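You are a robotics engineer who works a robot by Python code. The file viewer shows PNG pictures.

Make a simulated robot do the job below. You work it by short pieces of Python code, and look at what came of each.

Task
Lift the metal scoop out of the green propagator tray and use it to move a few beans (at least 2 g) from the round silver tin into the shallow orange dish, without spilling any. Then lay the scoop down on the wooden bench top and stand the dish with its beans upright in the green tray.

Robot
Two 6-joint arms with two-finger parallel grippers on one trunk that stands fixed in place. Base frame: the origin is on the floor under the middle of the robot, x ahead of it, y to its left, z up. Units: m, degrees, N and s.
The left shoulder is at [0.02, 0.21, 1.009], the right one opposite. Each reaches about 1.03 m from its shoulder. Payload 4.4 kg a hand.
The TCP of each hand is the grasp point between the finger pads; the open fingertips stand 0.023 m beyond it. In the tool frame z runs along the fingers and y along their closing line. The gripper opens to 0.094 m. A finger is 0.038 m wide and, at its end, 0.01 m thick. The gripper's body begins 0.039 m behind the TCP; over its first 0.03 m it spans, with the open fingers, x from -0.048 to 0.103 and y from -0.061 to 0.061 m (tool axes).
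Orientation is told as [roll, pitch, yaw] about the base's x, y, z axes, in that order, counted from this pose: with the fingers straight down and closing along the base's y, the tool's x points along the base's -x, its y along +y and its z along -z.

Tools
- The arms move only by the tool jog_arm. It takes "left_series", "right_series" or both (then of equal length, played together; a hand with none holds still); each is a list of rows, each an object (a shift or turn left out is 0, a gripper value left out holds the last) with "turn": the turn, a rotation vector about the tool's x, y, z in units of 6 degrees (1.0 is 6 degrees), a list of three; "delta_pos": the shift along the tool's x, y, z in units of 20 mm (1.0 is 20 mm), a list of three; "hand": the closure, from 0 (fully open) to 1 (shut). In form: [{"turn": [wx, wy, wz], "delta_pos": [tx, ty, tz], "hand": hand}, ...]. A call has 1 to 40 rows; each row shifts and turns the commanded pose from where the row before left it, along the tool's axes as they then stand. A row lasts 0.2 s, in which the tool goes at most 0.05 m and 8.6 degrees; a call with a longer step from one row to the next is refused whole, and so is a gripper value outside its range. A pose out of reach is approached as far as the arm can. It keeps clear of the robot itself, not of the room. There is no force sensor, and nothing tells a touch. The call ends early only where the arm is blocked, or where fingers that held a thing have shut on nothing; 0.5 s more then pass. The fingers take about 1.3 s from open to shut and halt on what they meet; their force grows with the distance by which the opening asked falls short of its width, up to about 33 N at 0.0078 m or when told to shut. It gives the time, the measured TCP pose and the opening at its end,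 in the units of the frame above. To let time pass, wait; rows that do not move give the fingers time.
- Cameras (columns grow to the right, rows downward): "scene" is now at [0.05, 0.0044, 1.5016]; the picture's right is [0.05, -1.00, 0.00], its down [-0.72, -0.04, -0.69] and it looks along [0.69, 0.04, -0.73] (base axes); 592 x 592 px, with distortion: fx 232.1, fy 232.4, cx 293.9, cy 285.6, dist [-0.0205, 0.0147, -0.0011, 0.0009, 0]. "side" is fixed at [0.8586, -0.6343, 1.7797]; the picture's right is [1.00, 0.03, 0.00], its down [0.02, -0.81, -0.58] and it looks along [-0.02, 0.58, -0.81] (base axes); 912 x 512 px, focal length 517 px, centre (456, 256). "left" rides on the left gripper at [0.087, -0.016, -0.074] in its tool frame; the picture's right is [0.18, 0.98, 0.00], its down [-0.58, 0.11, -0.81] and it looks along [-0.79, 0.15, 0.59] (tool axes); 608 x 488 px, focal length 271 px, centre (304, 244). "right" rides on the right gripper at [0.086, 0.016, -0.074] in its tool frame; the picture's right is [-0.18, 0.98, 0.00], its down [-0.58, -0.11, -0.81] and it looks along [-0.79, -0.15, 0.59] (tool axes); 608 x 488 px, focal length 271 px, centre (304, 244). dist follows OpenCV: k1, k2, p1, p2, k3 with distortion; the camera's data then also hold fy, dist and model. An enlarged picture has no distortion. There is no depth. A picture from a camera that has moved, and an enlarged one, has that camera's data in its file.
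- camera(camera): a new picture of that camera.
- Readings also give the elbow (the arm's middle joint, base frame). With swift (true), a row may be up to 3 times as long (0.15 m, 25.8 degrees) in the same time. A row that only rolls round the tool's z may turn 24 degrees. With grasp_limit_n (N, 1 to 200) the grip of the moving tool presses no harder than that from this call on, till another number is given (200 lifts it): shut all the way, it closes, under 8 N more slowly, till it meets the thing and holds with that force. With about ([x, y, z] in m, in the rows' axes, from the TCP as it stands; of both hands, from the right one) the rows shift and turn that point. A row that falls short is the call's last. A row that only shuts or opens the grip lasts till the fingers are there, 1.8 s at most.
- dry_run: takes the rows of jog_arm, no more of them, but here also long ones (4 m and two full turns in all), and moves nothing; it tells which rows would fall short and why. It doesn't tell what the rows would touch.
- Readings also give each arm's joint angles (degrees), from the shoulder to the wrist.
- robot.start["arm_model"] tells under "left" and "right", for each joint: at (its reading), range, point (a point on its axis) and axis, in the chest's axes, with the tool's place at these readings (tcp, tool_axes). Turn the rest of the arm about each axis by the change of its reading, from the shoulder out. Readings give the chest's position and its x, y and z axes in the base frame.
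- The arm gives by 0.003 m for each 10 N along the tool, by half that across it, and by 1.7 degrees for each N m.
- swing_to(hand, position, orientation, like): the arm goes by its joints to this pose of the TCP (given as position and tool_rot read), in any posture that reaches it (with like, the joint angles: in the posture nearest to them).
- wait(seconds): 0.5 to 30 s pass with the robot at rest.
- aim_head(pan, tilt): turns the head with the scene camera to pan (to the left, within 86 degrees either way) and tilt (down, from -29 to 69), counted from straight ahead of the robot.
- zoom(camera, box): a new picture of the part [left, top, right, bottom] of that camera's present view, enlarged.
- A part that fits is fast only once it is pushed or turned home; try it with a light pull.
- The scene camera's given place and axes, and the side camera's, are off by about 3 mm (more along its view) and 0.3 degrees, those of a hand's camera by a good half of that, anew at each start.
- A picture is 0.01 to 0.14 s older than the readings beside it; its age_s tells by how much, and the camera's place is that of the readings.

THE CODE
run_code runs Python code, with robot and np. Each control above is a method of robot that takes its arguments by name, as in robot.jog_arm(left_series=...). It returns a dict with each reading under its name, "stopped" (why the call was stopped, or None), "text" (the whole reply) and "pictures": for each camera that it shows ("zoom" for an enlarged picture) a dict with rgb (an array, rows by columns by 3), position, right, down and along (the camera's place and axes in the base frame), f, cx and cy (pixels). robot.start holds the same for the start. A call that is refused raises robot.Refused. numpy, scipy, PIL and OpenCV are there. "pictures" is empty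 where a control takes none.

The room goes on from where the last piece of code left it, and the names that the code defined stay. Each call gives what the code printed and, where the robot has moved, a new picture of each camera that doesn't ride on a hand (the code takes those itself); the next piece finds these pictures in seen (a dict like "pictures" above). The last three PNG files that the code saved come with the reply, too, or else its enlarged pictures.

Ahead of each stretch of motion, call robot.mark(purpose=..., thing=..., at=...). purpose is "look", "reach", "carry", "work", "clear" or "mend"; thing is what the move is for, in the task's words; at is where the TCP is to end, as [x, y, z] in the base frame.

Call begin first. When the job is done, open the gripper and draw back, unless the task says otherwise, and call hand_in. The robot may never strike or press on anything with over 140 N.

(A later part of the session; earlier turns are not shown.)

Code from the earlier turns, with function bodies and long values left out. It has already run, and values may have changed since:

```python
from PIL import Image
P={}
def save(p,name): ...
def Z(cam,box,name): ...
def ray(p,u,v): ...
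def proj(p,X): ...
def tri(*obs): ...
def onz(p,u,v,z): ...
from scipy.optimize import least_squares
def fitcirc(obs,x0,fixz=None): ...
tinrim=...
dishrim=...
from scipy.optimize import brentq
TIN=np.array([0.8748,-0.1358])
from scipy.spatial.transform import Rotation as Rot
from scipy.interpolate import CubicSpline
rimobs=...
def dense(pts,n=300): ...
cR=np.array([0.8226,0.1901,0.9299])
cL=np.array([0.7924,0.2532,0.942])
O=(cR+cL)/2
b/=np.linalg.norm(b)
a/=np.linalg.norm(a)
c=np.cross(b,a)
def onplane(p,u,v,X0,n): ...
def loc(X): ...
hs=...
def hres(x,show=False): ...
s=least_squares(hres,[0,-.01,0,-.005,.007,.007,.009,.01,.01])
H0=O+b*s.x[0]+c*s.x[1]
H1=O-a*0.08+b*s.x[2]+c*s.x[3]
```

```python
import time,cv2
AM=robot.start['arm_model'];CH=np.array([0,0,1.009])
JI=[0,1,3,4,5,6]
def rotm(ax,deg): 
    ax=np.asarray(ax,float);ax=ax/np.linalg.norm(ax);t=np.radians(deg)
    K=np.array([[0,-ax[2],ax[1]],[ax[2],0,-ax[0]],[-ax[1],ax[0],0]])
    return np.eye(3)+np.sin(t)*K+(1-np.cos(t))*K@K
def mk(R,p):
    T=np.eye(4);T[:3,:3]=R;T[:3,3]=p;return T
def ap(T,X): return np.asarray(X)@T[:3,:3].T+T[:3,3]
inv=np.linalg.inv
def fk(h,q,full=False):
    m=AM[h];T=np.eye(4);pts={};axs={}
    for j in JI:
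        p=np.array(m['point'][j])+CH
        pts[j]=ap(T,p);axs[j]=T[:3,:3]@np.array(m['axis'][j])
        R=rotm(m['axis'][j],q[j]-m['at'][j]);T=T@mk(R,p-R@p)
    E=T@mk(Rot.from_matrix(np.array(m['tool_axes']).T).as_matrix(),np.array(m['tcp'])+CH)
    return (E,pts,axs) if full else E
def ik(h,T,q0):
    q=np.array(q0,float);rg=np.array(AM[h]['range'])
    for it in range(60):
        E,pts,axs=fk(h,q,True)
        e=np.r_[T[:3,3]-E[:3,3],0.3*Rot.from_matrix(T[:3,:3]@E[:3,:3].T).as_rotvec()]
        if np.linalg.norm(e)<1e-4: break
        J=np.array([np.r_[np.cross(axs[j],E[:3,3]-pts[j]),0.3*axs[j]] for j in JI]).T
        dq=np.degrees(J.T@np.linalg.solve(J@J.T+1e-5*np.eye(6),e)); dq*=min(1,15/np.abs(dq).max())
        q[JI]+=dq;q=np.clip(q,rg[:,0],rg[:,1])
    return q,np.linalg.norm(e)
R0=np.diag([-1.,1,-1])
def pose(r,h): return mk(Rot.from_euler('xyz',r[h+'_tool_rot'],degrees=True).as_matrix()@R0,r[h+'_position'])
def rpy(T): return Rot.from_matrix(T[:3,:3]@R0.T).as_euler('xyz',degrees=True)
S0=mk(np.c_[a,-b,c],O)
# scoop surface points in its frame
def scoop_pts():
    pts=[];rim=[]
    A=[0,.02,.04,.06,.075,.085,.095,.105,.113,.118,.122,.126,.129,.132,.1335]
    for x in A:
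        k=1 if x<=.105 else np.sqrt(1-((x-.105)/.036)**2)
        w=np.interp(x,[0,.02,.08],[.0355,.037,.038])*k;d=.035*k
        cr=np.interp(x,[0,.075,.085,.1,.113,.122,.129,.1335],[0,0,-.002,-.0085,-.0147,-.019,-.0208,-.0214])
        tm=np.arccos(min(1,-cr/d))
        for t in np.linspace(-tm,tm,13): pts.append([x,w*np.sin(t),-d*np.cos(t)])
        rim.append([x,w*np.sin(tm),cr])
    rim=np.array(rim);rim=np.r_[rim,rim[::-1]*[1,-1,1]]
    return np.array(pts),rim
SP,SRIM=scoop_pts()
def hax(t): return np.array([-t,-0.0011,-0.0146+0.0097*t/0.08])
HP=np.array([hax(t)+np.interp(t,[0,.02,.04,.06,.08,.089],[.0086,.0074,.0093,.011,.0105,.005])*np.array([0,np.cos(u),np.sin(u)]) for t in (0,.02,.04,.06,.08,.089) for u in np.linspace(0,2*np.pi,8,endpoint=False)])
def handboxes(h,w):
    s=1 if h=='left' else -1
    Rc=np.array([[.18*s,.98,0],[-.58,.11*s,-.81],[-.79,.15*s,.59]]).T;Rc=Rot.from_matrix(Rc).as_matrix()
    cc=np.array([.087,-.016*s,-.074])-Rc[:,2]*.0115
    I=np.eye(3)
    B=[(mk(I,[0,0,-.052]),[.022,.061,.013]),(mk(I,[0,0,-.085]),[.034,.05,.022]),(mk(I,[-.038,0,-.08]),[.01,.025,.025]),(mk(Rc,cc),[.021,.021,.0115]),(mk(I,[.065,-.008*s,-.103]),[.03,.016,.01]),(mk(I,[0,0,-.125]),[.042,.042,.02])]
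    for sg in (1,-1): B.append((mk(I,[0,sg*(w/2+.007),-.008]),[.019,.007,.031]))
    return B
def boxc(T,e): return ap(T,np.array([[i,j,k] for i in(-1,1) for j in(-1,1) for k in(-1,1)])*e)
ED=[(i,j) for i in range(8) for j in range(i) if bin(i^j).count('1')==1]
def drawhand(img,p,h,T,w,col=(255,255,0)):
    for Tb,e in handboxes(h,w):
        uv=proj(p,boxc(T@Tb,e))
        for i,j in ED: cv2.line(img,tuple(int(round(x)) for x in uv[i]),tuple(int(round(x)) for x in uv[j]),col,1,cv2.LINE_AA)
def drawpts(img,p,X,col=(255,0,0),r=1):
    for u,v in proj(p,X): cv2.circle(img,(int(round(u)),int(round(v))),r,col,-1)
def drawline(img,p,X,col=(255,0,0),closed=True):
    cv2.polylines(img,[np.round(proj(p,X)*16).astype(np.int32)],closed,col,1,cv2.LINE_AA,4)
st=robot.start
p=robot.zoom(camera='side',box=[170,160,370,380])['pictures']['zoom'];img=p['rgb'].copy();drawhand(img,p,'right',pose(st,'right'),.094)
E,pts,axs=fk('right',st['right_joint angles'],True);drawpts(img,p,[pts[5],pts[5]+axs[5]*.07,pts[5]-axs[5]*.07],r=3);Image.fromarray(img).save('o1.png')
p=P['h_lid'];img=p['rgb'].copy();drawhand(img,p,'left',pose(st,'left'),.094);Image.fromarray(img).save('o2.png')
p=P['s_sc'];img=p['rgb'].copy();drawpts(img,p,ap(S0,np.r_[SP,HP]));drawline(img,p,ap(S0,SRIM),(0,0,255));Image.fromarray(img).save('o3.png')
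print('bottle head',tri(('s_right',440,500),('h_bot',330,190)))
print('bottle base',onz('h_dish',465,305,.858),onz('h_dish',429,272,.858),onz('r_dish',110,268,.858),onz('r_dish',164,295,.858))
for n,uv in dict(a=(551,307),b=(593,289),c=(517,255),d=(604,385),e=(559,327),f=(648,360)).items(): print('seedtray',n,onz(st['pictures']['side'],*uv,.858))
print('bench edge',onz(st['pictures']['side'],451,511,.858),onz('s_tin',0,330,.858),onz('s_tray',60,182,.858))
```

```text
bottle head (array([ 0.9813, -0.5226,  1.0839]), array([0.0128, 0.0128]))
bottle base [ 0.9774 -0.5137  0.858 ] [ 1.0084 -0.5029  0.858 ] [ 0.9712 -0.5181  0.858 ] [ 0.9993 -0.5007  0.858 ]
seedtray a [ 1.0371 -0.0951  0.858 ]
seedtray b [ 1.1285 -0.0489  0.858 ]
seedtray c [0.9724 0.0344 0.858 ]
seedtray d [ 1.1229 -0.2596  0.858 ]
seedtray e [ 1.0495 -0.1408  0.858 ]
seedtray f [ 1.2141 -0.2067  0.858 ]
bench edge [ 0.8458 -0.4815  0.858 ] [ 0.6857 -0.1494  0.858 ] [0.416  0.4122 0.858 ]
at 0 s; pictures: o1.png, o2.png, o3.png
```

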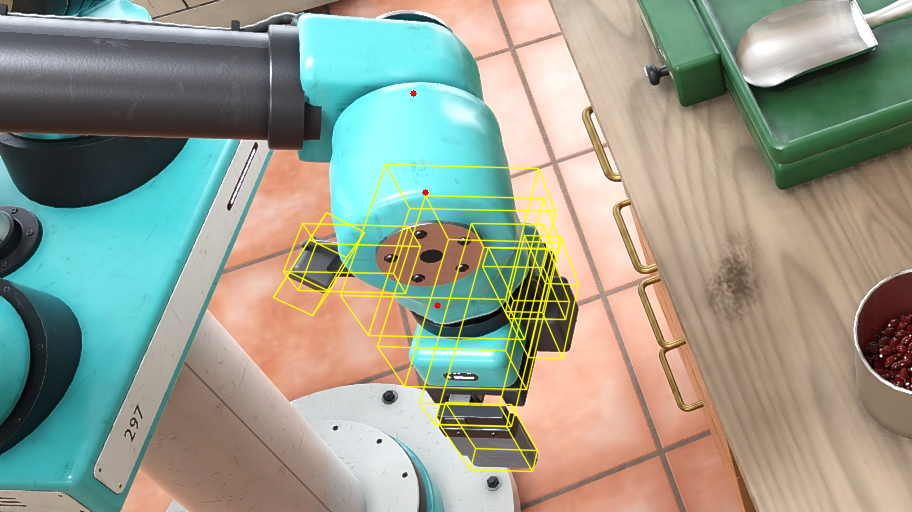

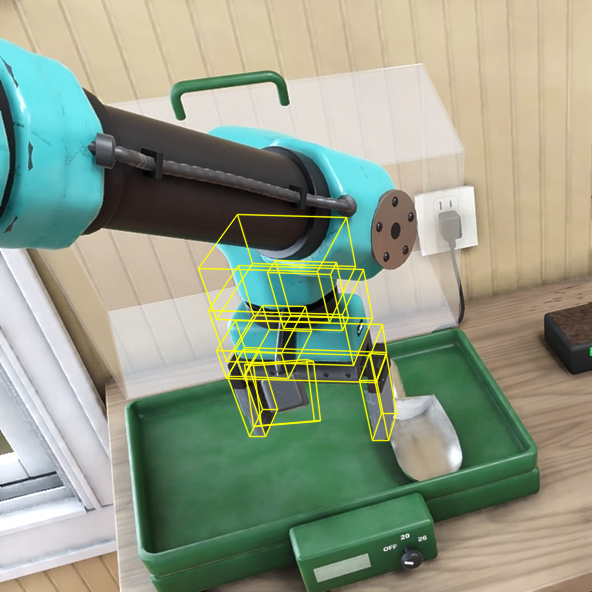

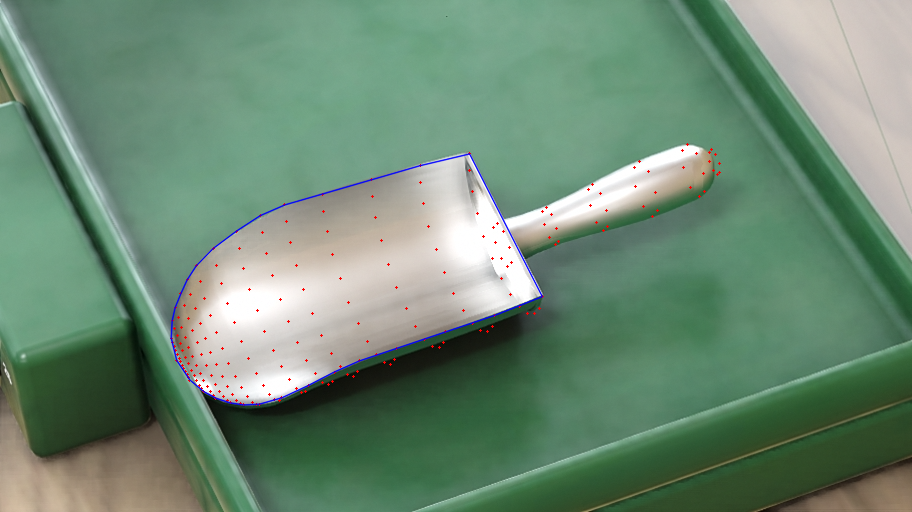

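```python
ZB=0.858;ZFLOOR=0.861;ZRIM=0.9405;RIN=0.0575
LIP=np.array([.1335,0,-.0214])
def graspT(phi,psi,t=0.060,depth=0.008):
    # tool pose in scoop frame; phi: lean to scoop's right, psi: lean to handle end (from scoop's up axis)
    R=rotm([1,0,0],phi)@np.diag([1.,-1,-1])@rotm([0,1,0],psi)
    return mk(R,hax(t)-R[:,2]*depth)
def scoopT(lip,h,th,roll=0):
    R=rotm([0,0,1],h)@rotm([0,1,0],th)@rotm([1,0,0],roll)
    return mk(R,np.asarray(lip)-R@LIP)
from scipy.interpolate import interp1d
g=SP.reshape(-1,13,3);AA=np.r_[np.arange(0,.105,.003),g[7:,0,0]]
SPD=interp1d(g[:,0,0],g,axis=0)(AA).reshape(-1,3)
def tinclear(X,tin=None):
    tin=TIN if tin is None else tin
    r=np.hypot(X[:,0]-tin[0],X[:,1]-tin[1])
    dz=np.maximum(X[:,2]-ZRIM,0);dr=RIN-r
    return np.where(dz>0,np.hypot(dz,np.maximum(np.abs(r-RIN-.00125)-.00125,0)),dr)
def stroke_pose(h,th,x,zlow,roll=0):
    u=np.array([np.cos(np.radians(h)),np.sin(np.radians(h))])
    T=scoopT(np.r_[TIN+u*x,0],h,th,roll);T[2,3]+=zlow-ap(T,SPD)[:,2].min();return T
for th,zl in [(85,.02),(80,.02),(75,.012),(70,.007),(65,.004),(60,.003),(55,.003),(50,.003),(47,.003),(45,.003),(43,.004),(40,.01),(35,.022),(30,.032),(20,.052),(10,.07)]:
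    xs=np.arange(-.06,.06,.0005);ok=[x for x in xs if tinclear(ap(stroke_pose(0,th,x,ZFLOOR+zl),SPD)).min()>0.002]
    print(th,zl,(round(ok[0],4),round(ok[-1],4)) if ok else None)
STK=[(80,-.022,.09),(80,-.022,.02),(65,0,.004),(45,.05,.003),(30,.052,.034),(10,.052,.075),(0,.05,.11)]
qL0=st['left_joint angles'];qR0=st['right_joint angles']
for phi in (35,45,55):
  for psi in (-5,5):
    G=graspT(phi,psi);qg,e=ik('left',S0@G,qL0);print('phi',phi,'psi',psi,'pick',qg.round(0),round(e,4))
    for h in (190,205,220,235,250,265):
        q=qg;out=[];em=0
        for th,x,zl in STK:
            T=stroke_pose(h,th,x,ZFLOOR+zl)@G
            out.append(np.linalg.norm(ap(T,[0,0,-.177])-[.02,.2096,1.009]))
        print('   ',h,np.round(out,3))
```

```text
85 0.02 (np.float64(-0.0365), np.float64(0.024))
80 0.02 (np.float64(-0.031), np.float64(0.0295))
75 0.012 (np.float64(-0.023), np.float64(0.034))
70 0.007 (np.float64(-0.0145), np.float64(0.039))
65 0.004 (np.float64(-0.005), np.float64(0.043))
60 0.003 (np.float64(0.005), np.float64(0.047))
55 0.003 (np.float64(0.015), np.float64(0.0495))
50 0.003 (np.float64(0.0275), np.float64(0.052))
47 0.003 (np.float64(0.0355), np.float64(0.053))
45 0.003 (np.float64(0.0405), np.float64(0.054))
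43 0.004 (np.float64(0.046), np.float64(0.0545))
40 0.01 (np.float64(0.0485), np.float64(0.055))
35 0.022 (np.float64(0.0495), np.float64(0.055))
30 0.032 (np.float64(0.0515), np.float64(0.055))
20 0.052 (np.float64(0.049), np.float64(0.055))
10 0.07 (np.float64(0.0355), np.float64(0.055))
phi 35 psi -5 pick [-0. 61.  0. 47.  1. 57. 24.] 0.0
    190 [0.787 0.777 0.808 0.839 0.895 0.964 0.996]
    205 [0.783 0.773 0.798 0.823 0.87  0.928 0.956]
    220 [0.791 0.781 0.797 0.814 0.848 0.891 0.913]
    235 [0.811 0.801 0.807 0.815 0.832 0.857 0.871]
    250 [0.84  0.83  0.826 0.824 0.823 0.827 0.832]
    265 [0.875 0.866 0.852 0.841 0.823 0.805 0.8  ]
phi 35 psi 5 pick [ 1. 69.  0. 28.  5. 77. 22.] 0.0
    190 [0.798 0.785 0.824 0.862 0.923 0.994 1.026]
    205 [0.793 0.78  0.811 0.842 0.893 0.954 0.981]
    220 [0.8   0.787 0.807 0.828 0.865 0.911 0.933]
    235 [0.818 0.805 0.813 0.823 0.842 0.869 0.884]
    250 [0.845 0.833 0.828 0.825 0.826 0.831 0.836]
    265 [0.878 0.867 0.85  0.835 0.818 0.8   0.795]
phi 45 psi -5 pick [ 2. 59.  0. 49. 13. 54. 15.] 0.0
    190 [0.792 0.782 0.813 0.839 0.892 0.955 0.984]
    205 [0.778 0.769 0.793 0.815 0.859 0.913 0.939]
    220 [0.777 0.767 0.784 0.799 0.831 0.871 0.891]
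    235 [0.789 0.779 0.786 0.792 0.809 0.832 0.845]
    250 [0.812 0.802 0.799 0.796 0.797 0.8   0.805]
    265 [0.844 0.835 0.821 0.811 0.794 0.777 0.773]
phi 45 psi 5 pick [ 3. 66.  0. 33. 15. 72. 16.] 0.0
    190 [0.803 0.791 0.828 0.863 0.92  0.985 1.014]
    205 [0.789 0.776 0.806 0.834 0.883 0.939 0.965]
    220 [0.786 0.774 0.794 0.813 0.849 0.892 0.912]
    235 [0.796 0.784 0.792 0.8   0.82  0.845 0.859]
    250 [0.817 0.805 0.801 0.798 0.799 0.804 0.809]
    265 [0.847 0.836 0.819 0.805 0.789 0.772 0.768]
phi 55 psi -5 pick [ 5. 59.  0. 49. 26. 52.  6.] 0.0
    190 [0.804 0.795 0.823 0.845 0.893 0.949 0.974]
    205 [0.781 0.771 0.795 0.813 0.854 0.902 0.924]
    220 [0.77  0.76  0.776 0.789 0.818 0.855 0.872]
    235 [0.772 0.763 0.769 0.775 0.791 0.812 0.823]
    250 [0.788 0.778 0.775 0.773 0.774 0.777 0.781]
    265 [0.814 0.806 0.793 0.784 0.769 0.753 0.749]
phi 55 psi 5 pick [ 5. 65.  0. 35. 26. 70.  9.] 0.0
    190 [0.815 0.803 0.838 0.868 0.921 0.98  1.004]
    205 [0.791 0.779 0.808 0.832 0.877 0.928 0.95 ]
    220 [0.779 0.766 0.786 0.803 0.837 0.876 0.893]
    235 [0.779 0.767 0.775 0.783 0.802 0.825 0.837]
    250 [0.793 0.781 0.777 0.775 0.776 0.781 0.786]
    265 [0.818 0.807 0.791 0.778 0.763 0.748 0.744]
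at 0 s; pictures: none, as the robot has not moved
```

```python
def handboxes(h,w):
    s=1 if h=='left' else -1
    Rc=np.array([[.18*s,.98,0],[-.58,.11*s,-.81],[-.79,.15*s,.59]]).T;Rc=Rot.from_matrix(Rc).as_matrix()
    cc=np.array([.087,-.016*s,-.074])-Rc[:,2]*.010
    I=np.eye(3)
    B=[(mk(I,[0,0,-.052]),[.022,.061,.013]),(mk(I,[0,0,-.085]),[.032,.05,.022]),(mk(I,[-.04,0,-.08]),[.011,.025,.025]),(mk(Rc,cc),[.016,.016,.012]),(mk(I,[.062,-.008*s,-.101]),[.032,.014,.012]),(mk(I,[0,0,-.125]),[.04,.04,.02])]
    for sg in (1,-1): B.append((mk(I,[0,sg*(w/2+.007),-.008]),[.019,.007,.031]))
    return B
GR=np.array([[i,j,k] for i in np.linspace(-1,1,5) for j in np.linspace(-1,1,5) for k in np.linspace(-1,1,5) if max(abs(i),abs(j),abs(k))==1])
def armgeo(h,q,w):
    E,pts,axs=fk(h,q,True);s=-1 if h=='left' else 1
    boxes=[(E@Tb,np.array(e)) for Tb,e in handboxes(h,w)]
    W=pts[5];ax=axs[5]*s
    caps=[(W,W+ax*.072,.052),(W,pts[3],.042),(W+ax*.06,W+ax*.03+axs[4]*.08,.042)]
    return boxes,caps
def sdf(geo,X):
    d=np.full(len(X),9.)
    for T,e in geo[0]:
        Y=np.abs((X-T[:3,3])@T[:3,:3])-e
        d=np.minimum(d,np.linalg.norm(np.maximum(Y,0),axis=1)+np.minimum(Y.max(1),0))
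    for A,B,r in geo[1]:
        t=np.clip((X-A)@(B-A)/((B-A)@(B-A)),0,1);d=np.minimum(d,np.linalg.norm(X-A-t[:,None]*(B-A),axis=1)-r)
    return d
def geopts(geo):
    X=[ap(T,GR*e) for T,e in geo[0]];r=[np.zeros(len(GR))]*len(X)
    for A,B,rr in geo[1]: X.append(np.linspace(A,B,20));r.append(np.full(20,rr))
    return np.concatenate(X),np.concatenate(r)
def gdist(g1,g2):
    X,r=geopts(g1);Y,s=geopts(g2);return min((sdf(g2,X)-r).min(),(sdf(g1,Y)-s).min())
DISH=np.array([0.9412,-0.3728,ZB]);DW=23.
def dishG(al,lam=0,s=-1,down=0.002):
    er=np.array([1.,0,0]);ez=np.array([0,0,1.]);sn,cs=np.sin(np.radians(DW)),np.cos(np.radians(DW))
    z=-(sn*er+cs*ez);y=s*(cs*er-sn*ez);R=np.c_[np.cross(y,z),y,z]
    p=er*.0638+ez*.042+z*down
    return mk(rotm([0,0,1],al),[0,0,0])@mk(R@rotm([0,1,0],-lam),p)
def tr(p): return mk(np.eye(3),p)
G=graspT(45,0)
def dirv(h): return np.array([np.cos(np.radians(h)),np.sin(np.radians(h)),0])
t0=time.time();res=[]
for pos in [(.765,-.035,.87),(.82,-.28,.87),(.76,-.15,.96)]:
    pos=np.array(pos);Ls={};Rs={}
    for hp in range(150,271,20):
        L=[];q=qL0;ok=True
        for th,zl,xl in [(35,.055,-.02),(55,.04,-.012),(78,.03,-.012)]:
            S=scoopT(pos+[0,0,zl]+dirv(hp)*xl,hp,th);q,e=ik('left',S@G,q)
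            if e>1e-3 or q[3]<15: ok=False;break
            L.append((armgeo('left',q,.02),ap(S,SP)))
        if ok: Ls[hp]=L
    for al in range(180,321,20):
        for lam in (-25,0,25):
            q,e=ik('right',tr(pos)@dishG(al,lam),qR0)
            if e<1e-3 and q[3]>15: Rs[al,lam]=armgeo('right',q,.005)
    rr=[]
    for hp,L in Ls.items():
        for k,gR in Rs.items():
            d1=min(gdist(gL,gR) for gL,X in L);d2=min(sdf(gR,X).min() for gL,X in L)
            rr.append((round(min(d1,2*d2),3),round(d1,3),round(d2,3),hp,k))
    rr.sort(reverse=True);print(pos,list(Ls))
    for r in rr[:12]: print('  ',[float(x) for x in r[:3]],r[3:])
print(time.time()-t0)
```

```text
[ 0.765 -0.035  0.87 ] [190, 230, 250, 270]
   [0.03, 0.046, 0.015] (190, (260, 25))
   [0.028, 0.028, 0.026] (190, (240, 25))
   [0.011, 0.024, 0.005] (230, (320, 25))
   [0.011, 0.011, 0.015] (250, (320, 25))
   [0.008, 0.008, 0.005] (190, (280, 25))
   [0.006, 0.006, 0.034] (190, (220, 25))
   [0.005, 0.023, 0.002] (230, (260, -25))
   [0.005, 0.011, 0.002] (190, (220, -25))
   [0.005, 0.005, 0.014] (250, (260, -25))
   [0.005, 0.005, 0.014] (190, (200, -25))
   [0.004, 0.004, 0.016] (190, (220, 0))
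   [0.003, 0.003, 0.026] (190, (200, 0))
[ 0.82 -0.28  0.87] [230, 250]
   [0.007, 0.007, 0.015] (230, (300, 25))
   [0.005, 0.005, 0.014] (230, (240, -25))
   [-0.011, -0.011, 0.027] (230, (220, -25))
   [-0.013, -0.013, 0.026] (230, (280, 25))
   [-0.022, -0.022, 0.016] (230, (260, 0))
   [-0.024, -0.024, 0.034] (250, (220, -25))
   [-0.026, -0.026, 0.034] (250, (280, 25))
   [-0.026, -0.026, 0.034] (230, (200, -25))
   [-0.031, -0.031, 0.026] (250, (300, 25))
   [-0.033, -0.033, 0.027] (250, (240, -25))
   [-0.035, -0.035, 0.026] (250, (260, 0))
   [-0.035, -0.035, 0.026] (230, (240, 0))
[ 0.76 -0.15  0.96] [210, 230, 250, 270]
   [0.011, 0.027, 0.005] (230, (320, 25))
   [0.011, 0.014, 0.005] (210, (300, 25))
   [0.005, 0.026, 0.002] (230, (260, -25))
   [0.005, 0.015, 0.002] (210, (240, -25))
   [0.002, 0.002, 0.014] (230, (240, -25))
   [0.001, 0.001, 0.015] (230, (300, 25))
   [0.001, 0.001, 0.014] (210, (220, -25))
   [-0.001, -0.001, 0.034] (210, (240, 25))
   [-0.003, -0.003, 0.015] (210, (280, 25))
   [-0.005, 0.014, -0.003] (210, (260, -25))
   [-0.005, -0.005, 0.026] (210, (260, 25))
   [-0.005, -0.005, 0.007] (230, (280, 0))
2.074436902999878
at 0 s; pictures: none, as the robot has not moved
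```

```python
t0=time.time()
for phi in (45,55):
  G=graspT(phi,0)
  q,e=ik('left',S0@G,qL0)
  for th,x,zl in [(0,.05,.15),(30,.03,.12),(55,0,.1)]+STK:
      q,e=ik('left',stroke_pose(250,th,x,ZFLOOR+zl)@G,q);print(phi,th,q.round(0),round(e,4))
  qe=q
  for pos in [(.745,-.065,.87),(.755,-.035,.87)]:
    pos=np.array(pos);Ls={};Rs={};Q={}
    for hp in range(170,231,10):
        L=[];q=qe;ok=True
        for th,zl,xl in [(35,.055,-.02),(45,.047,-.016),(55,.04,-.012),(65,.035,-.012),(75,.03,-.012)]:
            hh=hp+(75-th)*.3
            S=scoopT(pos+[0,0,zl]+dirv(hh)*xl,hh,th);q,e=ik('left',S@G,q)
            if e>1e-3 or q[3]<15: ok=False;break
            L.append((armgeo('left',q,.02),ap(S,SP)))
        if ok: Ls[hp]=L;Q[hp]=q
    for al in range(200,301,10):
        for lam in (20,30,40):
            q,e=ik('right',tr(pos)@dishG(al,lam),qR0)
            if e<1e-3 and q[3]>15: Rs[al,lam]=armgeo('right',q,.005);Q[al,lam]=q
    rr=[]
    for hp,L in Ls.items():
        for k,gR in Rs.items():
            d1=min(gdist(gL,gR) for gL,X in L);d2=min(sdf(gR,X).min() for gL,X in L)
            rr.append((round(min(d1,2*d2),3),round(d1,3),round(d2,3),hp,k))
    rr.sort(reverse=True);print(pos,list(Ls))
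    for r in rr[:12]: print('  ',[float(x) for x in r[:3]],r[3:],Q[r[3]].round(0),Q[r[4]].round(0))
for al in (220,230,240,250,260):
    for lam in (20,30,40):
        q,e=ik('right',tr(DISH)@dishG(al,lam),qR0);q2,e2=ik('right',tr([.78,.2,.903])@dishG(al,lam),qR0);print(al,lam,q.round(0),round(e,3),q2.round(0),round(e2,3))
```

```text
0.745 -0.065  0.87 ] [170, 180, 190, 220, 230]
   [0.043, 0.043, 0.024] (190, (250, 40)) [ -13.   46.    0.   82.  131.   23. -147.] [  -2.   45.    0.  111. -150.   24.  169.]
   [0.043, 0.043, 0.024] (180, (240, 40)) [ -14.   48.    0.   75.  102.   26. -120.] [  -5.   45.    0.  114. -138.   33.  168.]
   [0.043, 0.043, 0.024] (170, (230, 40)) [ -14.   50.    0.   70.   85.   33. -105.] [  -9.   46.    0.  115. -127.   40.  170.]
   [0.041, 0.05, 0.02] (180, (250, 40)) [ -14.   48.    0.   75.  102.   26. -120.] [  -2.   45.    0.  111. -150.   24.  169.]
   [0.041, 0.05, 0.02] (170, (240, 40)) [ -14.   50.    0.   70.   85.   33. -105.] [  -5.   45.    0.  114. -138.   33.  168.]
   [0.041, 0.049, 0.02] (190, (260, 30)) [ -13.   46.    0.   82.  131.   23. -147.] [   1.   45.    0.  105. -145.    4.  154.]
   [0.041, 0.049, 0.02] (180, (250, 30)) [ -14.   48.    0.   75.  102.   26. -120.] [  -2.   44.    0.  109. -135.   13.  155.]
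   [0.041, 0.049, 0.02] (170, (240, 30)) [ -14.   50.    0.   70.   85.   33. -105.] [  -5.   44.    0.  112. -128.   21.  158.]
   [0.041, 0.041, 0.024] (190, (250, 30)) [ -13.   46.    0.   82.  131.   23. -147.] [  -2.   44.    0.  109. -135.   13.  155.]
   [0.041, 0.041, 0.024] (180, (240, 30)) [ -14.   48.    0.   75.  102.   26. -120.] [  -5.   44.    0.  112. -128.   21.  158.]
   [0.041, 0.041, 0.024] (170, (230, 30)) [ -14.   50.    0.   70.   85.   33. -105.] [  -8.   44.    0.  114. -120.   28.  162.]
   [0.039, 0.043, 0.02] (190, (250, 20)) [ -13.   46.    0.   82.  131.   23. -147.] [ -8.  44.   0. 107. -70.   9.  95.]
[ 0.755 -0.035  0.87 ] [180, 190, 220, 230]
   [0.043, 0.043, 0.024] (190, (250, 40)) [ -11.   46.    0.   80.  123.   23. -140.] [  -5.   47.    0.  109. -145.   25.  166.]
   [0.043, 0.043, 0.024] (180, (240, 40)) [ -12.   47.    0.   74.   97.   27. -116.] [  -8.   47.    0.  112. -133.   33.  167.]
   [0.041, 0.05, 0.02] (190, (260, 40)) [ -11.   46.    0.   80.  123.   23. -140.] [  -2.   47.    0.  104. -160.   15.  171.]
   [0.041, 0.05, 0.02] (180, (250, 40)) [ -12.   47.    0.   74.   97.   27. -116.] [  -5.   47.    0.  109. -145.   25.  166.]
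   [0.041, 0.049, 0.02] (190, (260, 30)) [ -11.   46.    0.   80.  123.   23. -140.] [  -3.   46.    0.  104. -134.    5.  146.]
   [0.041, 0.049, 0.02] (180, (250, 30)) [ -12.   47.    0.   74.   97.   27. -116.] [  -5.   46.    0.  107. -129.   14.  151.]
   [0.041, 0.041, 0.024] (190, (250, 30)) [ -11.   46.    0.   80.  123.   23. -140.] [  -5.   46.    0.  107. -129.   14.  151.]
   [0.041, 0.041, 0.024] (180, (240, 30)) [ -12.   47.    0.   74.   97.   27. -116.] [  -8.   46.    0.  110. -123.   22.  156.]
   [0.039, 0.043, 0.02] (180, (240, 20)) [ -12.   47.    0.   74.   97.   27. -116.] [ -9.  45.   0. 108. -93.  14. 128.]
   [0.039, 0.042, 0.02] (190, (250, 20)) [ -11.   46.    0.   80.  123.   23. -140.] [-11.  46.   0. 104. -67.  10.  94.]
   [0.035, 0.058, 0.017] (180, (260, 40)) [ -12.   47.    0.   74.   97.   27. -116.] [  -2.   47.    0.  104. -160.   15.  171.]
   [0.033, 0.033, 0.025] (190, (240, 20)) [ -11.   46.    0.   80.  123.   23. -140.] [ -9.  45.   0. 108. -93.  14. 128.]
55 0 [-17.  59.   0.  67. -65.  10. 137.] 0.0
55 30 [-19.  58.   0.  67. -98.  26. 146.] 0.0001
55 55 [ -23.   59.    0.   67. -112.   40.  138.] 0.0
55 80 [ -26.   63.    0.   65. -124.   54.  128.] 0.0
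55 80 [ -24.   67.    0.   68. -130.   56.  136.] 0.0001
55 65 [ -22.   65.    0.   70. -125.   49.  145.] 0.0
55 45 [ -20.   64.    0.   71. -120.   38.  158.] 0.0
55 30 [ -17.   62.    0.   71. -116.   27.  164.] 0.0
55 10 [ -13.   61.    0.   70. -111.   12.  172.] 0.0067
55 0 [-13.  61.   0.  70. -98.   6. 169.] 0.0
[ 0.745 -0.065  0.87 ] [170, 180, 190, 200]
   [0.049, 0.052, 0.024] (190, (250, 40)) [-19.  46.   0.  95. -40. -34.  23.] [  -2.   45.    0.  111. -150.   24.  169.]
   [0.049, 0.052, 0.024] (180, (240, 40)) [-16.  48.   0.  93. -61. -38.  38.] [  -5.   45.    0.  114. -138.   33.  168.]
   [0.049, 0.052, 0.024] (170, (230, 40)) [-13.  50.   0.  88. -79. -44.  50.] [  -9.   46.    0.  115. -127.   40.  170.]
   [0.049, 0.051, 0.024] (200, (260, 30)) [-22.  45.   0.  96. -17. -32.   7.] [   1.   45.    0.  105. -145.    4.  154.]
   [0.049, 0.051, 0.024] (190, (250, 30)) [-19.  46.   0.  95. -40. -34.  23.] [  -2.   44.    0.  109. -135.   13.  155.]
   [0.049, 0.051, 0.024] (180, (240, 30)) [-16.  48.   0.  93. -61. -38.  38.] [  -5.   44.    0.  112. -128.   21.  158.]
   [0.049, 0.051, 0.024] (170, (230, 30)) [-13.  50.   0.  88. -79. -44.  50.] [  -8.   44.    0.  114. -120.   28.  162.]
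   [0.045, 0.045, 0.025] (200, (250, 20)) [-22.  45.   0.  96. -17. -32.   7.] [ -8.  44.   0. 107. -70.   9.  95.]
   [0.045, 0.045, 0.025] (190, (240, 20)) [-19.  46.   0.  95. -40. -34.  23.] [ -6.  43.   0. 111. -98.  12. 131.]
   [0.045, 0.045, 0.025] (180, (230, 20)) [-16.  48.   0.  93. -61. -38.  38.] [  -8.   43.    0.  112. -103.   18.  146.]
   [0.045, 0.045, 0.025] (170, (220, 20)) [-13.  50.   0.  88. -79. -44.  50.] [ -10.   44.    0.  113. -101.   24.  155.]
   [0.044, 0.044, 0.029] (200, (250, 40)) [-22.  45.   0.  96. -17. -32.   7.] [  -2.   45.    0.  111. -150.   24.  169.]
[ 0.755 -0.035  0.87 ] [180, 190, 200]
   [0.049, 0.052, 0.024] (200, (260, 40)) [-19.  45.   0.  96. -23. -32.  10.] [  -2.   47.    0.  104. -160.   15.  171.]
   [0.049, 0.052, 0.024] (190, (250, 40)) [-16.  46.   0.  95. -45. -35.  26.] [  -5.   47.    0.  109. -145.   25.  166.]
   [0.049, 0.052, 0.024] (180, (240, 40)) [-13.  47.   0.  92. -66. -39.  40.] [  -8.   47.    0.  112. -133.   33.  167.]
   [0.049, 0.051, 0.024] (200, (260, 30)) [-19.  45.   0.  96. -23. -32.  10.] [  -3.   46.    0.  104. -134.    5.  146.]
   [0.049, 0.051, 0.024] (190, (250, 30)) [-16.  46.   0.  95. -45. -35.  26.] [  -5.   46.    0.  107. -129.   14.  151.]
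   [0.049, 0.051, 0.024] (180, (240, 30)) [-13.  47.   0.  92. -66. -39.  40.] [  -8.   46.    0.  110. -123.   22.  156.]
   [0.045, 0.045, 0.025] (190, (240, 20)) [-16.  46.   0.  95. -45. -35.  26.] [ -9.  45.   0. 108. -93.  14. 128.]
   [0.045, 0.045, 0.025] (180, (230, 20)) [-13.  47.   0.  92. -66. -39.  40.] [-11.  45.   0. 109. -98.  19. 143.]
   [0.044, 0.044, 0.029] (200, (250, 40)) [-19.  45.   0.  96. -23. -32.  10.] [  -5.   47.    0.  109. -145.   25.  166.]
   [0.044, 0.044, 0.029] (190, (240, 40)) [-16.  46.   0.  95. -45. -35.  26.] [  -8.   47.    0.  112. -133.   33.  167.]
   [0.044, 0.044, 0.029] (180, (230, 40)) [-13.  47.   0.  92. -66. -39.  40.] [ -12.   48.    0.  113. -123.   40.  168.]
   [0.044, 0.044, 0.025] (200, (250, 20)) [-19.  45.   0.  96. -23. -32.  10.] [-11.  46.   0. 104. -67.  10.  94.]
220 20 [  8.  62.   0.  51. -25.  36.  57.] 0.0 [-34.  61.   0.  83. -63.  38. 135.] 0.0
220 30 [  8.  59.   0.  65. -56.  24.  87.] 0.0 [-35.  62.   0.  84. -75.  45. 146.] 0.0
220 40 [ 11.  57.   0.  73. -96.  23. 124.] 0.0 [-36.  64.   0.  84. -82.  54. 152.] 0.0
230 20 [  9.  65.   0.  41. -14.  43.  37.] 0.0 [-32.  60.   0.  84. -62.  32. 124.] 0.0
230 30 [  9.  60.   0.  57. -34.  25.  57.] 0.0 [-33.  60.   0.  87. -79.  38. 140.] 0.0
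230 40 [ 12.  58.   0.  71. -89.  15. 110.] 0.0 [-33.  62.   0.  88. -90.  46. 150.] 0.0
240 20 [10. 72.  0. 23. -5. 55. 21.] 0.0 [-31.  59.   0.  83. -56.  28. 108.] 0.0
240 30 [ 10.  63.   0.  46. -14.  32.  29.] 0.0 [-30.  59.   0.  88. -82.  31. 133.] 0.0
240 40 [ 11.  59.   0.  63. -51.  12.  65.] 0.0 [-30.  60.   0.  90. -98.  38. 148.] 0.0
250 20 [11. 79.  0.  6.  0. 68.  8.] 0.021 [-30.  60.   0.  80. -44.  25.  87.] 0.0
250 30 [11. 69.  0. 30. -2. 44. 10.] 0.0 [-28.  59.   0.  88. -82.  24. 123.] 0.0
250 40 [10. 63.  0. 47. -8. 23. 15.] 0.0 [ -27.   59.    0.   91. -105.   30.  144.] 0.0
260 20 [12. 79.  0.  4.  4. 74. -2.] 0.043 [-29.  61.   0.  74. -27.  27.  61.] 0.0
260 30 [12. 77.  0. 10.  5. 60. -3.] 0.018 [-27.  59.   0.  86. -73.  18. 105.] 0.0
260 40 [12. 69.  0. 31.  7. 37. -5.] 0.0 [ -25.   58.    0.   91. -111.   22.  140.] 0.0
at 0 s; pictures: none, as the robot has not moved
```

```python
SHL=np.array([.02,.2096,1.009])
def rimpt(az):
    R=SRIM[SRIM[:,0]>.1];ang=np.degrees(np.arctan2(R[:,1],R[:,0]-.105));i=np.argsort(ang)
    return np.array([np.interp(az,ang[i],R[i,k]) for k in range(3)])
def pourT(pt,h,tilt,az):
    R=rotm([0,0,1],h)@rotm([-np.sin(np.radians(az)),np.cos(np.radians(az)),0],tilt)
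    return mk(R,np.asarray(pt)-R@rimpt(az))
for phi,psi,h in [(35,5,258),(40,5,255),(45,5,250)]:
  G=graspT(phi,psi,t=.063)
  q,e=ik('left',S0@G,qL0);print('phi',phi,psi,h,q.round(0))
  for th,x,zl in [(30,.03,.12),(75,-.02,.09),(75,-.02,.012),(60,.007,.003),(45,.05,.003),(30,.052,.034),(15,.052,.065),(10,.05,.11)]:
      q,e=ik('left',stroke_pose(h,th,x,ZFLOOR+zl)@G,q);print('  ',th,q.round(0),round(e,4))
  qe=q
  for az,hp in [(-45,285),(-45,295),(-55,290)]:
      q=qe
      for tilt,z in [(10,.96),(35,.93),(55,.91),(80,.895)]:
          S=pourT([DISH[0]-.008,DISH[1]+.006,z],hp,tilt,az);q,e=ik('left',S@G,q);print('     pour',az,hp,tilt,q.round(0),round(e,4),round(np.linalg.norm(ap(S@G,[0,0,-.177])-SHL),3))
```

```text
phi 35 5 258 [ 1. 70.  0. 26.  5. 79. 22.]
   30 [-25.  66.   0.  43. -55.  56. 111.] 0.0001
   75 [-31.  82.   0.  22. -90.  75.  98.] 0.0048
   75 [-29.  79.   0.  40. -95.  74. 113.] 0.0
   60 [-28.  74.   0.  47. -85.  66. 120.] 0.0
   45 [-27.  72.   0.  50. -75.  58. 125.] 0.0
   30 [-24.  68.   0.  53. -63.  49. 124.] 0.0
   15 [-21.  66.   0.  54. -47.  41. 117.] 0.0
   10 [-21.  64.   0.  49. -37.  43. 111.] 0.0
     pour -45 285 10 [-33.  90.   0.  12. -49.  64. 143.] 0.0324 0.883
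     pour -45 285 35 [-36.  94.   0.  12. -76.  67. 147.] 0.0256 0.882
     pour -45 285 55 [-37.  98.   0.  12. -97.  71. 149.] 0.0277 0.885
     pour -45 285 80 [ -38.  102.    0.   12. -122.   77.  148.] 0.0398 0.894
     pour -45 295 10 [-35.  83.   0.  30. -57.  65. 163.] 0.0244 0.877
     pour -45 295 35 [-38.  87.   0.  30. -79.  75. 163.] 0.0372 0.893
     pour -45 295 55 [-39.  90.   0.  30. -97.  84. 161.] 0.0516 0.908
     pour -45 295 80 [ -40.   95.    0.   30. -120.   93.  153.] 0.0749 0.929
     pour -55 290 10 [-34.  87.   0.  22. -55.  62. 155.] 0.0298 0.878
     pour -55 290 35 [-36.  92.   0.  20. -82.  66. 161.] 0.019 0.871
     pour -55 290 55 [ -36.   96.    0.   20. -103.   72.  164.] 0.0178 0.869
     pour -55 290 80 [ -36.  100.    0.   20. -128.   80.  164.] 0.0255 0.873
phi 40 5 255 [ 2. 68.  0. 29. 10. 76. 19.]
   30 [-24.  63.   0.  51. -59.  46. 114.] 0.0
   75 [-30.  71.   0.  45. -96.  67. 110.] 0.0
   75 [ -28.   73.    0.   53. -102.   67.  120.] 0.0
   60 [-27.  70.   0.  57. -93.  58. 126.] 0.0
   45 [-26.  69.   0.  58. -83.  50. 130.] 0.0
   30 [-23.  65.   0.  60. -70.  40. 128.] 0.0
   15 [-20.  64.   0.  58. -51.  32. 119.] 0.0
   10 [-20.  63.   0.  53. -39.  35. 110.] 0.0
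     pour -45 285 10 [-33.  83.   0.  30. -61.  54. 156.] 0.0201 0.872
     pour -45 285 35 [-35.  87.   0.  30. -87.  62. 161.] 0.0159 0.872
     pour -45 285 55 [ -36.   90.    0.   30. -106.   70.  161.] 0.0185 0.875
     pour -45 285 80 [ -37.   94.    0.   30. -129.   80.  158.] 0.0291 0.883
     pour -45 295 10 [-35.  90.   0.  17. -60.  67. 159.] 0.0171 0.868
     pour -45 295 35 [-37.  93.   0.  17. -83.  75. 158.] 0.0288 0.883
     pour -45 295 55 [ -39.   97.    0.   17. -101.   80.  155.] 0.0432 0.898
     pour -45 295 80 [ -39.  101.    0.   17. -124.   86.  148.] 0.0668 0.918
     pour -55 290 10 [-34.  94.   0.   8. -58.  63. 151.] 0.0142 0.868
     pour -55 290 35 [-35.  98.   0.   8. -85.  65. 156.] 0.0055 0.862
     pour -55 290 55 [ -36.   96.    0.   20. -109.   70.  166.] 0.0109 0.861
     pour -55 290 80 [ -35.  101.    0.   20. -133.   78.  165.] 0.0188 0.866
phi 45 5 250 [ 3. 67.  0. 31. 15. 73. 16.]
   30 [-23.  62.   0.  54. -61.  36. 112.] 0.0
   75 [ -28.   66.    0.   56. -104.   57.  116.] 0.0
   75 [ -26.   68.    0.   62. -110.   58.  126.] 0.0
   60 [ -24.   67.    0.   63. -102.   49.  132.] 0.0
   45 [-23.  66.   0.  64. -93.  40. 136.] 0.0
   30 [-21.  64.   0.  64. -78.  30. 131.] 0.0
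   15 [-19.  64.   0.  59. -52.  24. 115.] 0.0
   10 [-20.  63.   0.  53. -35.  28. 102.] 0.0
     pour -45 285 10 [-33.  87.   0.  24. -66.  54. 157.] 0.0121 0.862
     pour -45 285 35 [-34.  85.   0.  36. -96.  61. 168.] 0.0054 0.862
     pour -45 285 55 [ -36.  100.    0.    9. -107.   65.  151.] 0.0094 0.865
     pour -45 285 80 [ -36.  105.    0.    7. -131.   69.  149.] 0.0206 0.873
     pour -45 295 10 [-35.  90.   0.  20. -67.  65. 164.] 0.0093 0.859
     pour -45 295 35 [-37.  93.   0.  20. -89.  72. 161.] 0.0219 0.874
     pour -45 295 55 [ -38.   96.    0.   20. -106.   78.  158.] 0.036 0.888
     pour -45 295 80 [ -38.  100.    0.   20. -129.   84.  150.] 0.0577 0.907
     pour -55 290 10 [-34.  95.   0.   8. -64.  61. 154.] 0.0049 0.86
     pour -55 290 35 [-35.  97.   0.  14. -93.  63. 163.] 0.0 0.854
     pour -55 290 55 [ -35.  100.    0.   15. -114.   68.  165.] 0.0 0.854
     pour -55 290 80 [ -34.  105.    0.   12. -138.   73.  164.] 0.0096 0.859
at 0 s; pictures: none, as the robot has not moved
```

```python
def wr(T): return np.linalg.norm(ap(T,[0,0,-.177])-SHL)
for phi,psi,t,h in [(45,8,.065,250),(50,8,.065,250),(50,10,.065,250),(55,10,.065,245)]:
  G=graspT(phi,psi,t=t,depth=.009)
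  q,e=ik('left',S0@G,qL0);print('phi',phi,psi,h,q.round(0),round(wr(S0@G),3),'lowest hand z',geopts(armgeo('left',q,.04))[0][:,2].min().round(4))
  for th,x,zl in [(30,.03,.12),(75,-.02,.09),(75,-.02,.012),(60,.007,.003),(45,.05,.003),(30,.052,.034),(20,.052,.055),(20,.05,.11)]:
      q,e=ik('left',stroke_pose(h,th,x,ZFLOOR+zl)@G,q);print('  ',th,q.round(0),round(e,4))
  qe=q
  for az in (-40,-50,-60):
      q=qe
      for tilt,z in [(20,.95),(40,.925),(60,.91),(80,.897)]:
          f=lambda hp: pourT([DISH[0]-.012,DISH[1]+.008,z],hp,tilt,az)
          hp=min(range(240,310),key=lambda hp: wr(f(hp)@G));S=f(hp)
          q,e=ik('left',S@G,q);print('     pour',az,hp,tilt,q.round(0),round(e,4),round(wr(S@G),3))
```

```text
phi 45 8 250 [ 3. 72.  0. 20. 16. 82. 17.] 0.839 lowest hand z 0.8964
   30 [-23.  62.   0.  52. -54.  36. 105.] 0.0
   75 [-29.  65.   0.  55. -99.  56. 113.] 0.0
   75 [ -27.   68.    0.   61. -107.   56.  124.] 0.0
   60 [-25.  66.   0.  63. -98.  47. 128.] 0.0
   45 [-23.  65.   0.  64. -89.  38. 131.] 0.0
   30 [-21.  64.   0.  63. -71.  29. 124.] 0.0
   20 [-20.  64.   0.  59. -53.  25. 112.] 0.0
   20 [-21.  62.   0.  53. -43.  31. 103.] 0.0
     pour -40 288 20 [-34.  84.   0.  32. -77.  57. 163.] 0.0 0.852
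     pour -40 273 40 [-32.  85.   0.  32. -97.  48. 156.] 0.0 0.853
     pour -40 259 60 [ -29.   82.    0.   41. -131.   41.  169.] 0.0 0.838
     pour -40 249 80 [ -26.   81.    0.   46. -164.   46.  172.] 0.0576 0.817
     pour -50 289 20 [-33.  82.   0.  39. -83.  55. 172.] 0.0011 0.846
     pour -50 276 40 [ -30.   81.    0.   44. -110.   49.  172.] 0.0207 0.838
     pour -50 265 60 [ -27.   81.    0.   48. -142.   48.  172.] 0.0761 0.822
     pour -50 258 80 [ -25.   82.    0.   50. -164.   56.  172.] 0.1045 0.807
     pour -60 290 20 [-33.  81.   0.  43. -88.  53. 172.] 0.0424 0.842
     pour -60 279 40 [ -29.   80.    0.   49. -119.   50.  172.] 0.0934 0.828
     pour -60 272 60 [ -26.   81.    0.   51. -147.   56.  172.] 0.1388 0.814
     pour -60 267 80 [ -24.   84.    0.   50. -164.   65.  172.] 0.151 0.806
phi 50 8 250 [ 4. 70.  0. 23. 21. 80. 14.] 0.835 lowest hand z 0.895
   30 [-21.  59.   0.  59. -63.  28. 113.] 0.0
   75 [ -28.   63.    0.   61. -105.   51.  117.] 0.0
   75 [ -25.   66.    0.   66. -113.   52.  128.] 0.0
   60 [ -23.   64.    0.   67. -106.   43.  134.] 0.0
   45 [-22.  64.   0.  68. -99.  34. 140.] 0.0
   30 [-19.  62.   0.  68. -86.  23. 137.] 0.0
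   20 [-18.  62.   0.  66. -69.  17. 128.] 0.0
   20 [-20.  60.   0.  60. -53.  23. 111.] 0.0
     pour -40 287 20 [-33.  80.   0.  42. -87.  54. 172.] 0.0016 0.843
     pour -40 274 40 [ -31.   82.    0.   41. -108.   48.  167.] 0.0 0.843
     pour -40 261 60 [ -28.   81.    0.   43. -139.   43.  172.] 0.0169 0.831
     pour -40 252 80 [ -26.   81.    0.   46. -164.   48.  172.] 0.0544 0.814
     pour -50 288 20 [-32.  80.   0.  46. -93.  53. 172.] 0.0428 0.838
     pour -50 276 40 [ -29.   80.    0.   48. -120.   49.  172.] 0.0581 0.831
     pour -50 267 60 [ -27.   81.    0.   49. -148.   51.  172.] 0.0941 0.818
     pour -50 261 80 [ -25.   82.    0.   50. -164.   59.  172.] 0.102 0.806
     pour -60 289 20 [-31.  80.   0.  48. -98.  52. 172.] 0.0797 0.834
     pour -60 280 40 [ -28.   80.    0.   51. -127.   53.  172.] 0.1204 0.822
     pour -60 273 60 [ -25.   82.    0.   51. -152.   58.  172.] 0.1519 0.812
     pour -60 270 80 [ -24.   85.    0.   50. -164.   68.  172.] 0.1464 0.808
phi 50 10 250 [ 5. 74.  0. 14. 21. 86. 16.] 0.841 lowest hand z 0.8945
   30 [-22.  59.   0.  58. -57.  28. 107.] 0.0
   75 [ -28.   63.    0.   60. -102.   50.  115.] 0.0
   75 [ -26.   65.    0.   65. -110.   50.  126.] 0.0
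   60 [ -23.   64.    0.   67. -103.   41.  132.] 0.0
   45 [-22.  64.   0.  68. -96.  32. 137.] 0.0
   30 [-19.  62.   0.  67. -81.  22. 132.] 0.0
   20 [-18.  62.   0.  64. -60.  17. 118.] 0.0
   20 [-20.  60.   0.  58. -45.  23. 104.] 0.0
     pour -40 288 20 [-33.  79.   0.  45. -88.  52. 172.] 0.0129 0.839
     pour -40 275 40 [ -31.   81.    0.   43. -108.   47.  168.] 0.0 0.84
     pour -40 262 60 [ -28.   80.    0.   45. -138.   42.  172.] 0.0149 0.829
     pour -40 252 80 [ -26.   80.    0.   47. -164.   46.  172.] 0.0546 0.812
     pour -50 289 20 [-32.  78.   0.  48. -94.  51. 172.] 0.0536 0.834
     pour -50 278 40 [ -29.   79.    0.   50. -119.   49.  172.] 0.0617 0.827
     pour -50 268 60 [ -27.   80.    0.   51. -147.   50.  172.] 0.094 0.815
     pour -50 262 80 [ -25.   81.    0.   51. -164.   58.  172.] 0.0989 0.803
     pour -60 290 20 [-31.  78.   0.  50. -99.  51. 172.] 0.0907 0.83
     pour -60 281 40 [ -28.   79.    0.   53. -127.   52.  172.] 0.1254 0.819
     pour -60 274 60 [ -26.   81.    0.   53. -152.   58.  172.] 0.1527 0.808
     pour -60 271 80 [ -24.   84.    0.   52. -164.   68.  172.] 0.1438 0.803
phi 55 10 245 [ 6. 72.  0. 19. 26. 83. 12.] 0.838 lowest hand z 0.8933
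   30 [-20.  60.   0.  57. -50.  20.  96.] 0.0
   75 [ -25.   60.    0.   65. -110.   40.  120.] 0.0
   75 [ -23.   63.    0.   69. -121.   41.  131.] 0.0
   60 [ -20.   62.    0.   69. -115.   32.  138.] 0.0
   45 [ -19.   63.    0.   70. -110.   23.  145.] 0.0
   30 [-16.  62.   0.  68. -93.  12. 138.] 0.0
   20 [-18.  63.   0.  62. -49.  10. 103.] 0.0
   20 [-20.  62.   0.  55. -31.  18.  86.] 0.0
     pour -40 287 20 [-32.  77.   0.  50. -98.  50. 172.] 0.0514 0.83
     pour -40 276 40 [ -30.   79.    0.   47. -118.   48.  172.] 0.0212 0.832
     pour -40 264 60 [ -27.   80.    0.   47. -145.   44.  172.] 0.0398 0.823
     pour -40 255 80 [ -25.   80.    0.   48. -164.   48.  172.] 0.0575 0.809
     pour -50 288 20 [ -31.   77.    0.   52. -104.   51.  172.] 0.0884 0.826
     pour -50 278 40 [ -28.   79.    0.   52. -128.   50.  172.] 0.0917 0.821
     pour -50 270 60 [ -26.   80.    0.   51. -153.   53.  172.] 0.1071 0.811
     pour -50 264 80 [ -24.   81.    0.   51. -164.   60.  172.] 0.1036 0.802
     pour -60 289 20 [ -30.   78.    0.   53. -108.   51.  172.] 0.1222 0.823
     pour -60 281 40 [ -27.   80.    0.   54. -135.   54.  172.] 0.1478 0.814
     pour -60 276 60 [ -25.   82.    0.   52. -156.   61.  172.] 0.1582 0.806
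     pour -60 273 80 [ -23.   84.    0.   51. -164.   69.  172.] 0.1456 0.805
at 0 s; pictures: none, as the robot has not moved
```

```python
def armgeo(h,q,w):
    E,pts,axs=fk(h,q,True);s=-1 if h=='left' else 1
    boxes=[(E@Tb,np.array(e)) for Tb,e in handboxes(h,w)]
    W=pts[5];ax=axs[5]*s
    caps=[(W,W+ax*.072,.052),(W+ax*.0706,W+ax*.0706+axs[4]*.37,.042)]
    return boxes,caps
for phi,psi in [(42,5),(45,3),(45,6),(48,3)]:
  G=graspT(phi,psi,t=.064,depth=.012)
  q,e=ik('left',S0@G,qL0);print('phi',phi,psi,q.round(0),'tip corner z',ap(S0@G,[[x,y,.023] for x in(-.019,.019) for y in(-.026,.026)])[:,2].min().round(4))
  qe=np.array([-30,80,0,40,-70,50,150.])
  for az in (-35,-45,-55):
    for hp in (268,275,282):
      q=qe;o=''
      for tilt,z in [(22,.945),(40,.925),(60,.91),(80,.897)]:
          S=pourT([DISH[0]-.008,DISH[1]+.012,z],hp,tilt,az)
          q1,e=ik('left',S@G,q)
          if e<1e-3: q=q1;o+=' | %3.0f %4.0f %3.0f'%(q[3],q[4],q[6])
          else: o+=' | ---%.3f----'%e
      print('   ',az,hp,o)
```

```text
phi 42 5 [ 2. 68.  0. 29. 12. 75. 18.] tip corner z 0.9049
    -35 268  | ---0.031---- | ---0.015---- | ---0.009---- | ---0.016----
    -35 275  | ---0.020---- | ---0.016---- | ---0.025---- | ---0.027----
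    -35 282  | ---0.015---- | ---0.021---- | ---0.037---- | ---0.054----
    -45 268  | ---0.024---- |  26  -95 154 |  41 -126 171 |  43 -144 172
    -45 275  | ---0.012---- |  26  -95 157 |  35 -119 165 |  33 -136 164
    -45 282  | ---0.008---- | ---0.003---- | ---0.010---- | ---0.012----
    -55 268  | ---0.019---- | ---0.018---- | ---0.091---- | ---0.098----
    -55 275  | ---0.011---- | ---0.025---- | ---0.069---- | ---0.066----
    -55 282  |  23  -77 158 | ---0.023---- | ---0.044---- | ---0.031----
phi 45 3 [ 3. 65.  0. 34. 15. 70. 16.] tip corner z 0.9046
    -35 268  | ---0.024---- | ---0.015---- | ---0.008---- | ---0.010----
    -35 275  | ---0.015---- | ---0.016---- | ---0.018---- | ---0.025----
    -35 282  | ---0.012---- | ---0.021---- | ---0.036---- | ---0.050----
    -45 268  | ---0.018---- |  31 -104 162 | ---0.008---- | ---0.007----
    -45 275  | ---0.009---- |  30 -102 163 |  35 -123 168 |  32 -141 165
    -45 282  | ---0.010---- | ---0.002---- | ---0.009---- | ---0.011----
    -55 268  | ---0.014---- | ---0.042---- | ---0.101---- | ---0.103----
    -55 275  | ---0.002---- | ---0.042---- | ---0.076---- | ---0.069----
    -55 282  |  29  -85 165 | ---0.035---- | ---0.049---- | ---0.033----
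phi 45 6 [ 3. 68.  0. 27. 15. 76. 16.] tip corner z 0.9039
    -35 268  | ---0.022---- | ---0.012---- | ---0.002---- | ---0.004----
    -35 275  | ---0.011---- | ---0.013---- | ---0.012---- | ---0.020----
    -35 282  | ---0.008---- | ---0.017---- | ---0.030---- | ---0.044----
    -45 268  | ---0.015---- |  36 -106 165 | ---0.014---- | ---0.011----
    -45 275  | ---0.003---- |  37 -104 166 |  40 -124 170 |  38 -141 167
    -45 282  |  29  -80 159 |  33 -100 165 |  30 -117 162 | ---0.003----
    -55 268  | ---0.012---- | ---0.053---- | ---0.108---- | ---0.107----
    -55 275  |  31  -84 161 | ---0.054---- | ---0.084---- | ---0.075----
    -55 282  |  37  -88 170 | ---0.049---- | ---0.060---- | ---0.041----
phi 48 3 [ 4. 65.  0. 35. 18. 69. 14.] tip corner z 0.9039
    -35 268  | ---0.016---- | ---0.010---- | ---0.001---- | ---0.008----
    -35 275  | ---0.009---- | ---0.011---- | ---0.011---- | ---0.022----
    -35 282  | ---0.011---- | ---0.018---- | ---0.027---- | ---0.039----
    -45 268  | ---0.011---- |  36 -112 169 | ---0.026---- | ---0.018----
    -45 275  | ---0.001---- |  36 -109 169 |  38 -128 172 |  35 -145 168
    -45 282  |  29  -85 163 |  32 -104 167 |  26 -121 162 | ---0.006----
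    -55 268  | ---0.012---- | ---0.070---- | ---0.114---- | ---0.110----
    -55 275  |  32  -91 167 | ---0.065---- | ---0.088---- | ---0.076----
    -55 282  | ---0.007---- | ---0.055---- | ---0.061---- | ---0.040----
at 0 s; pictures: none, as the robot has not moved
```

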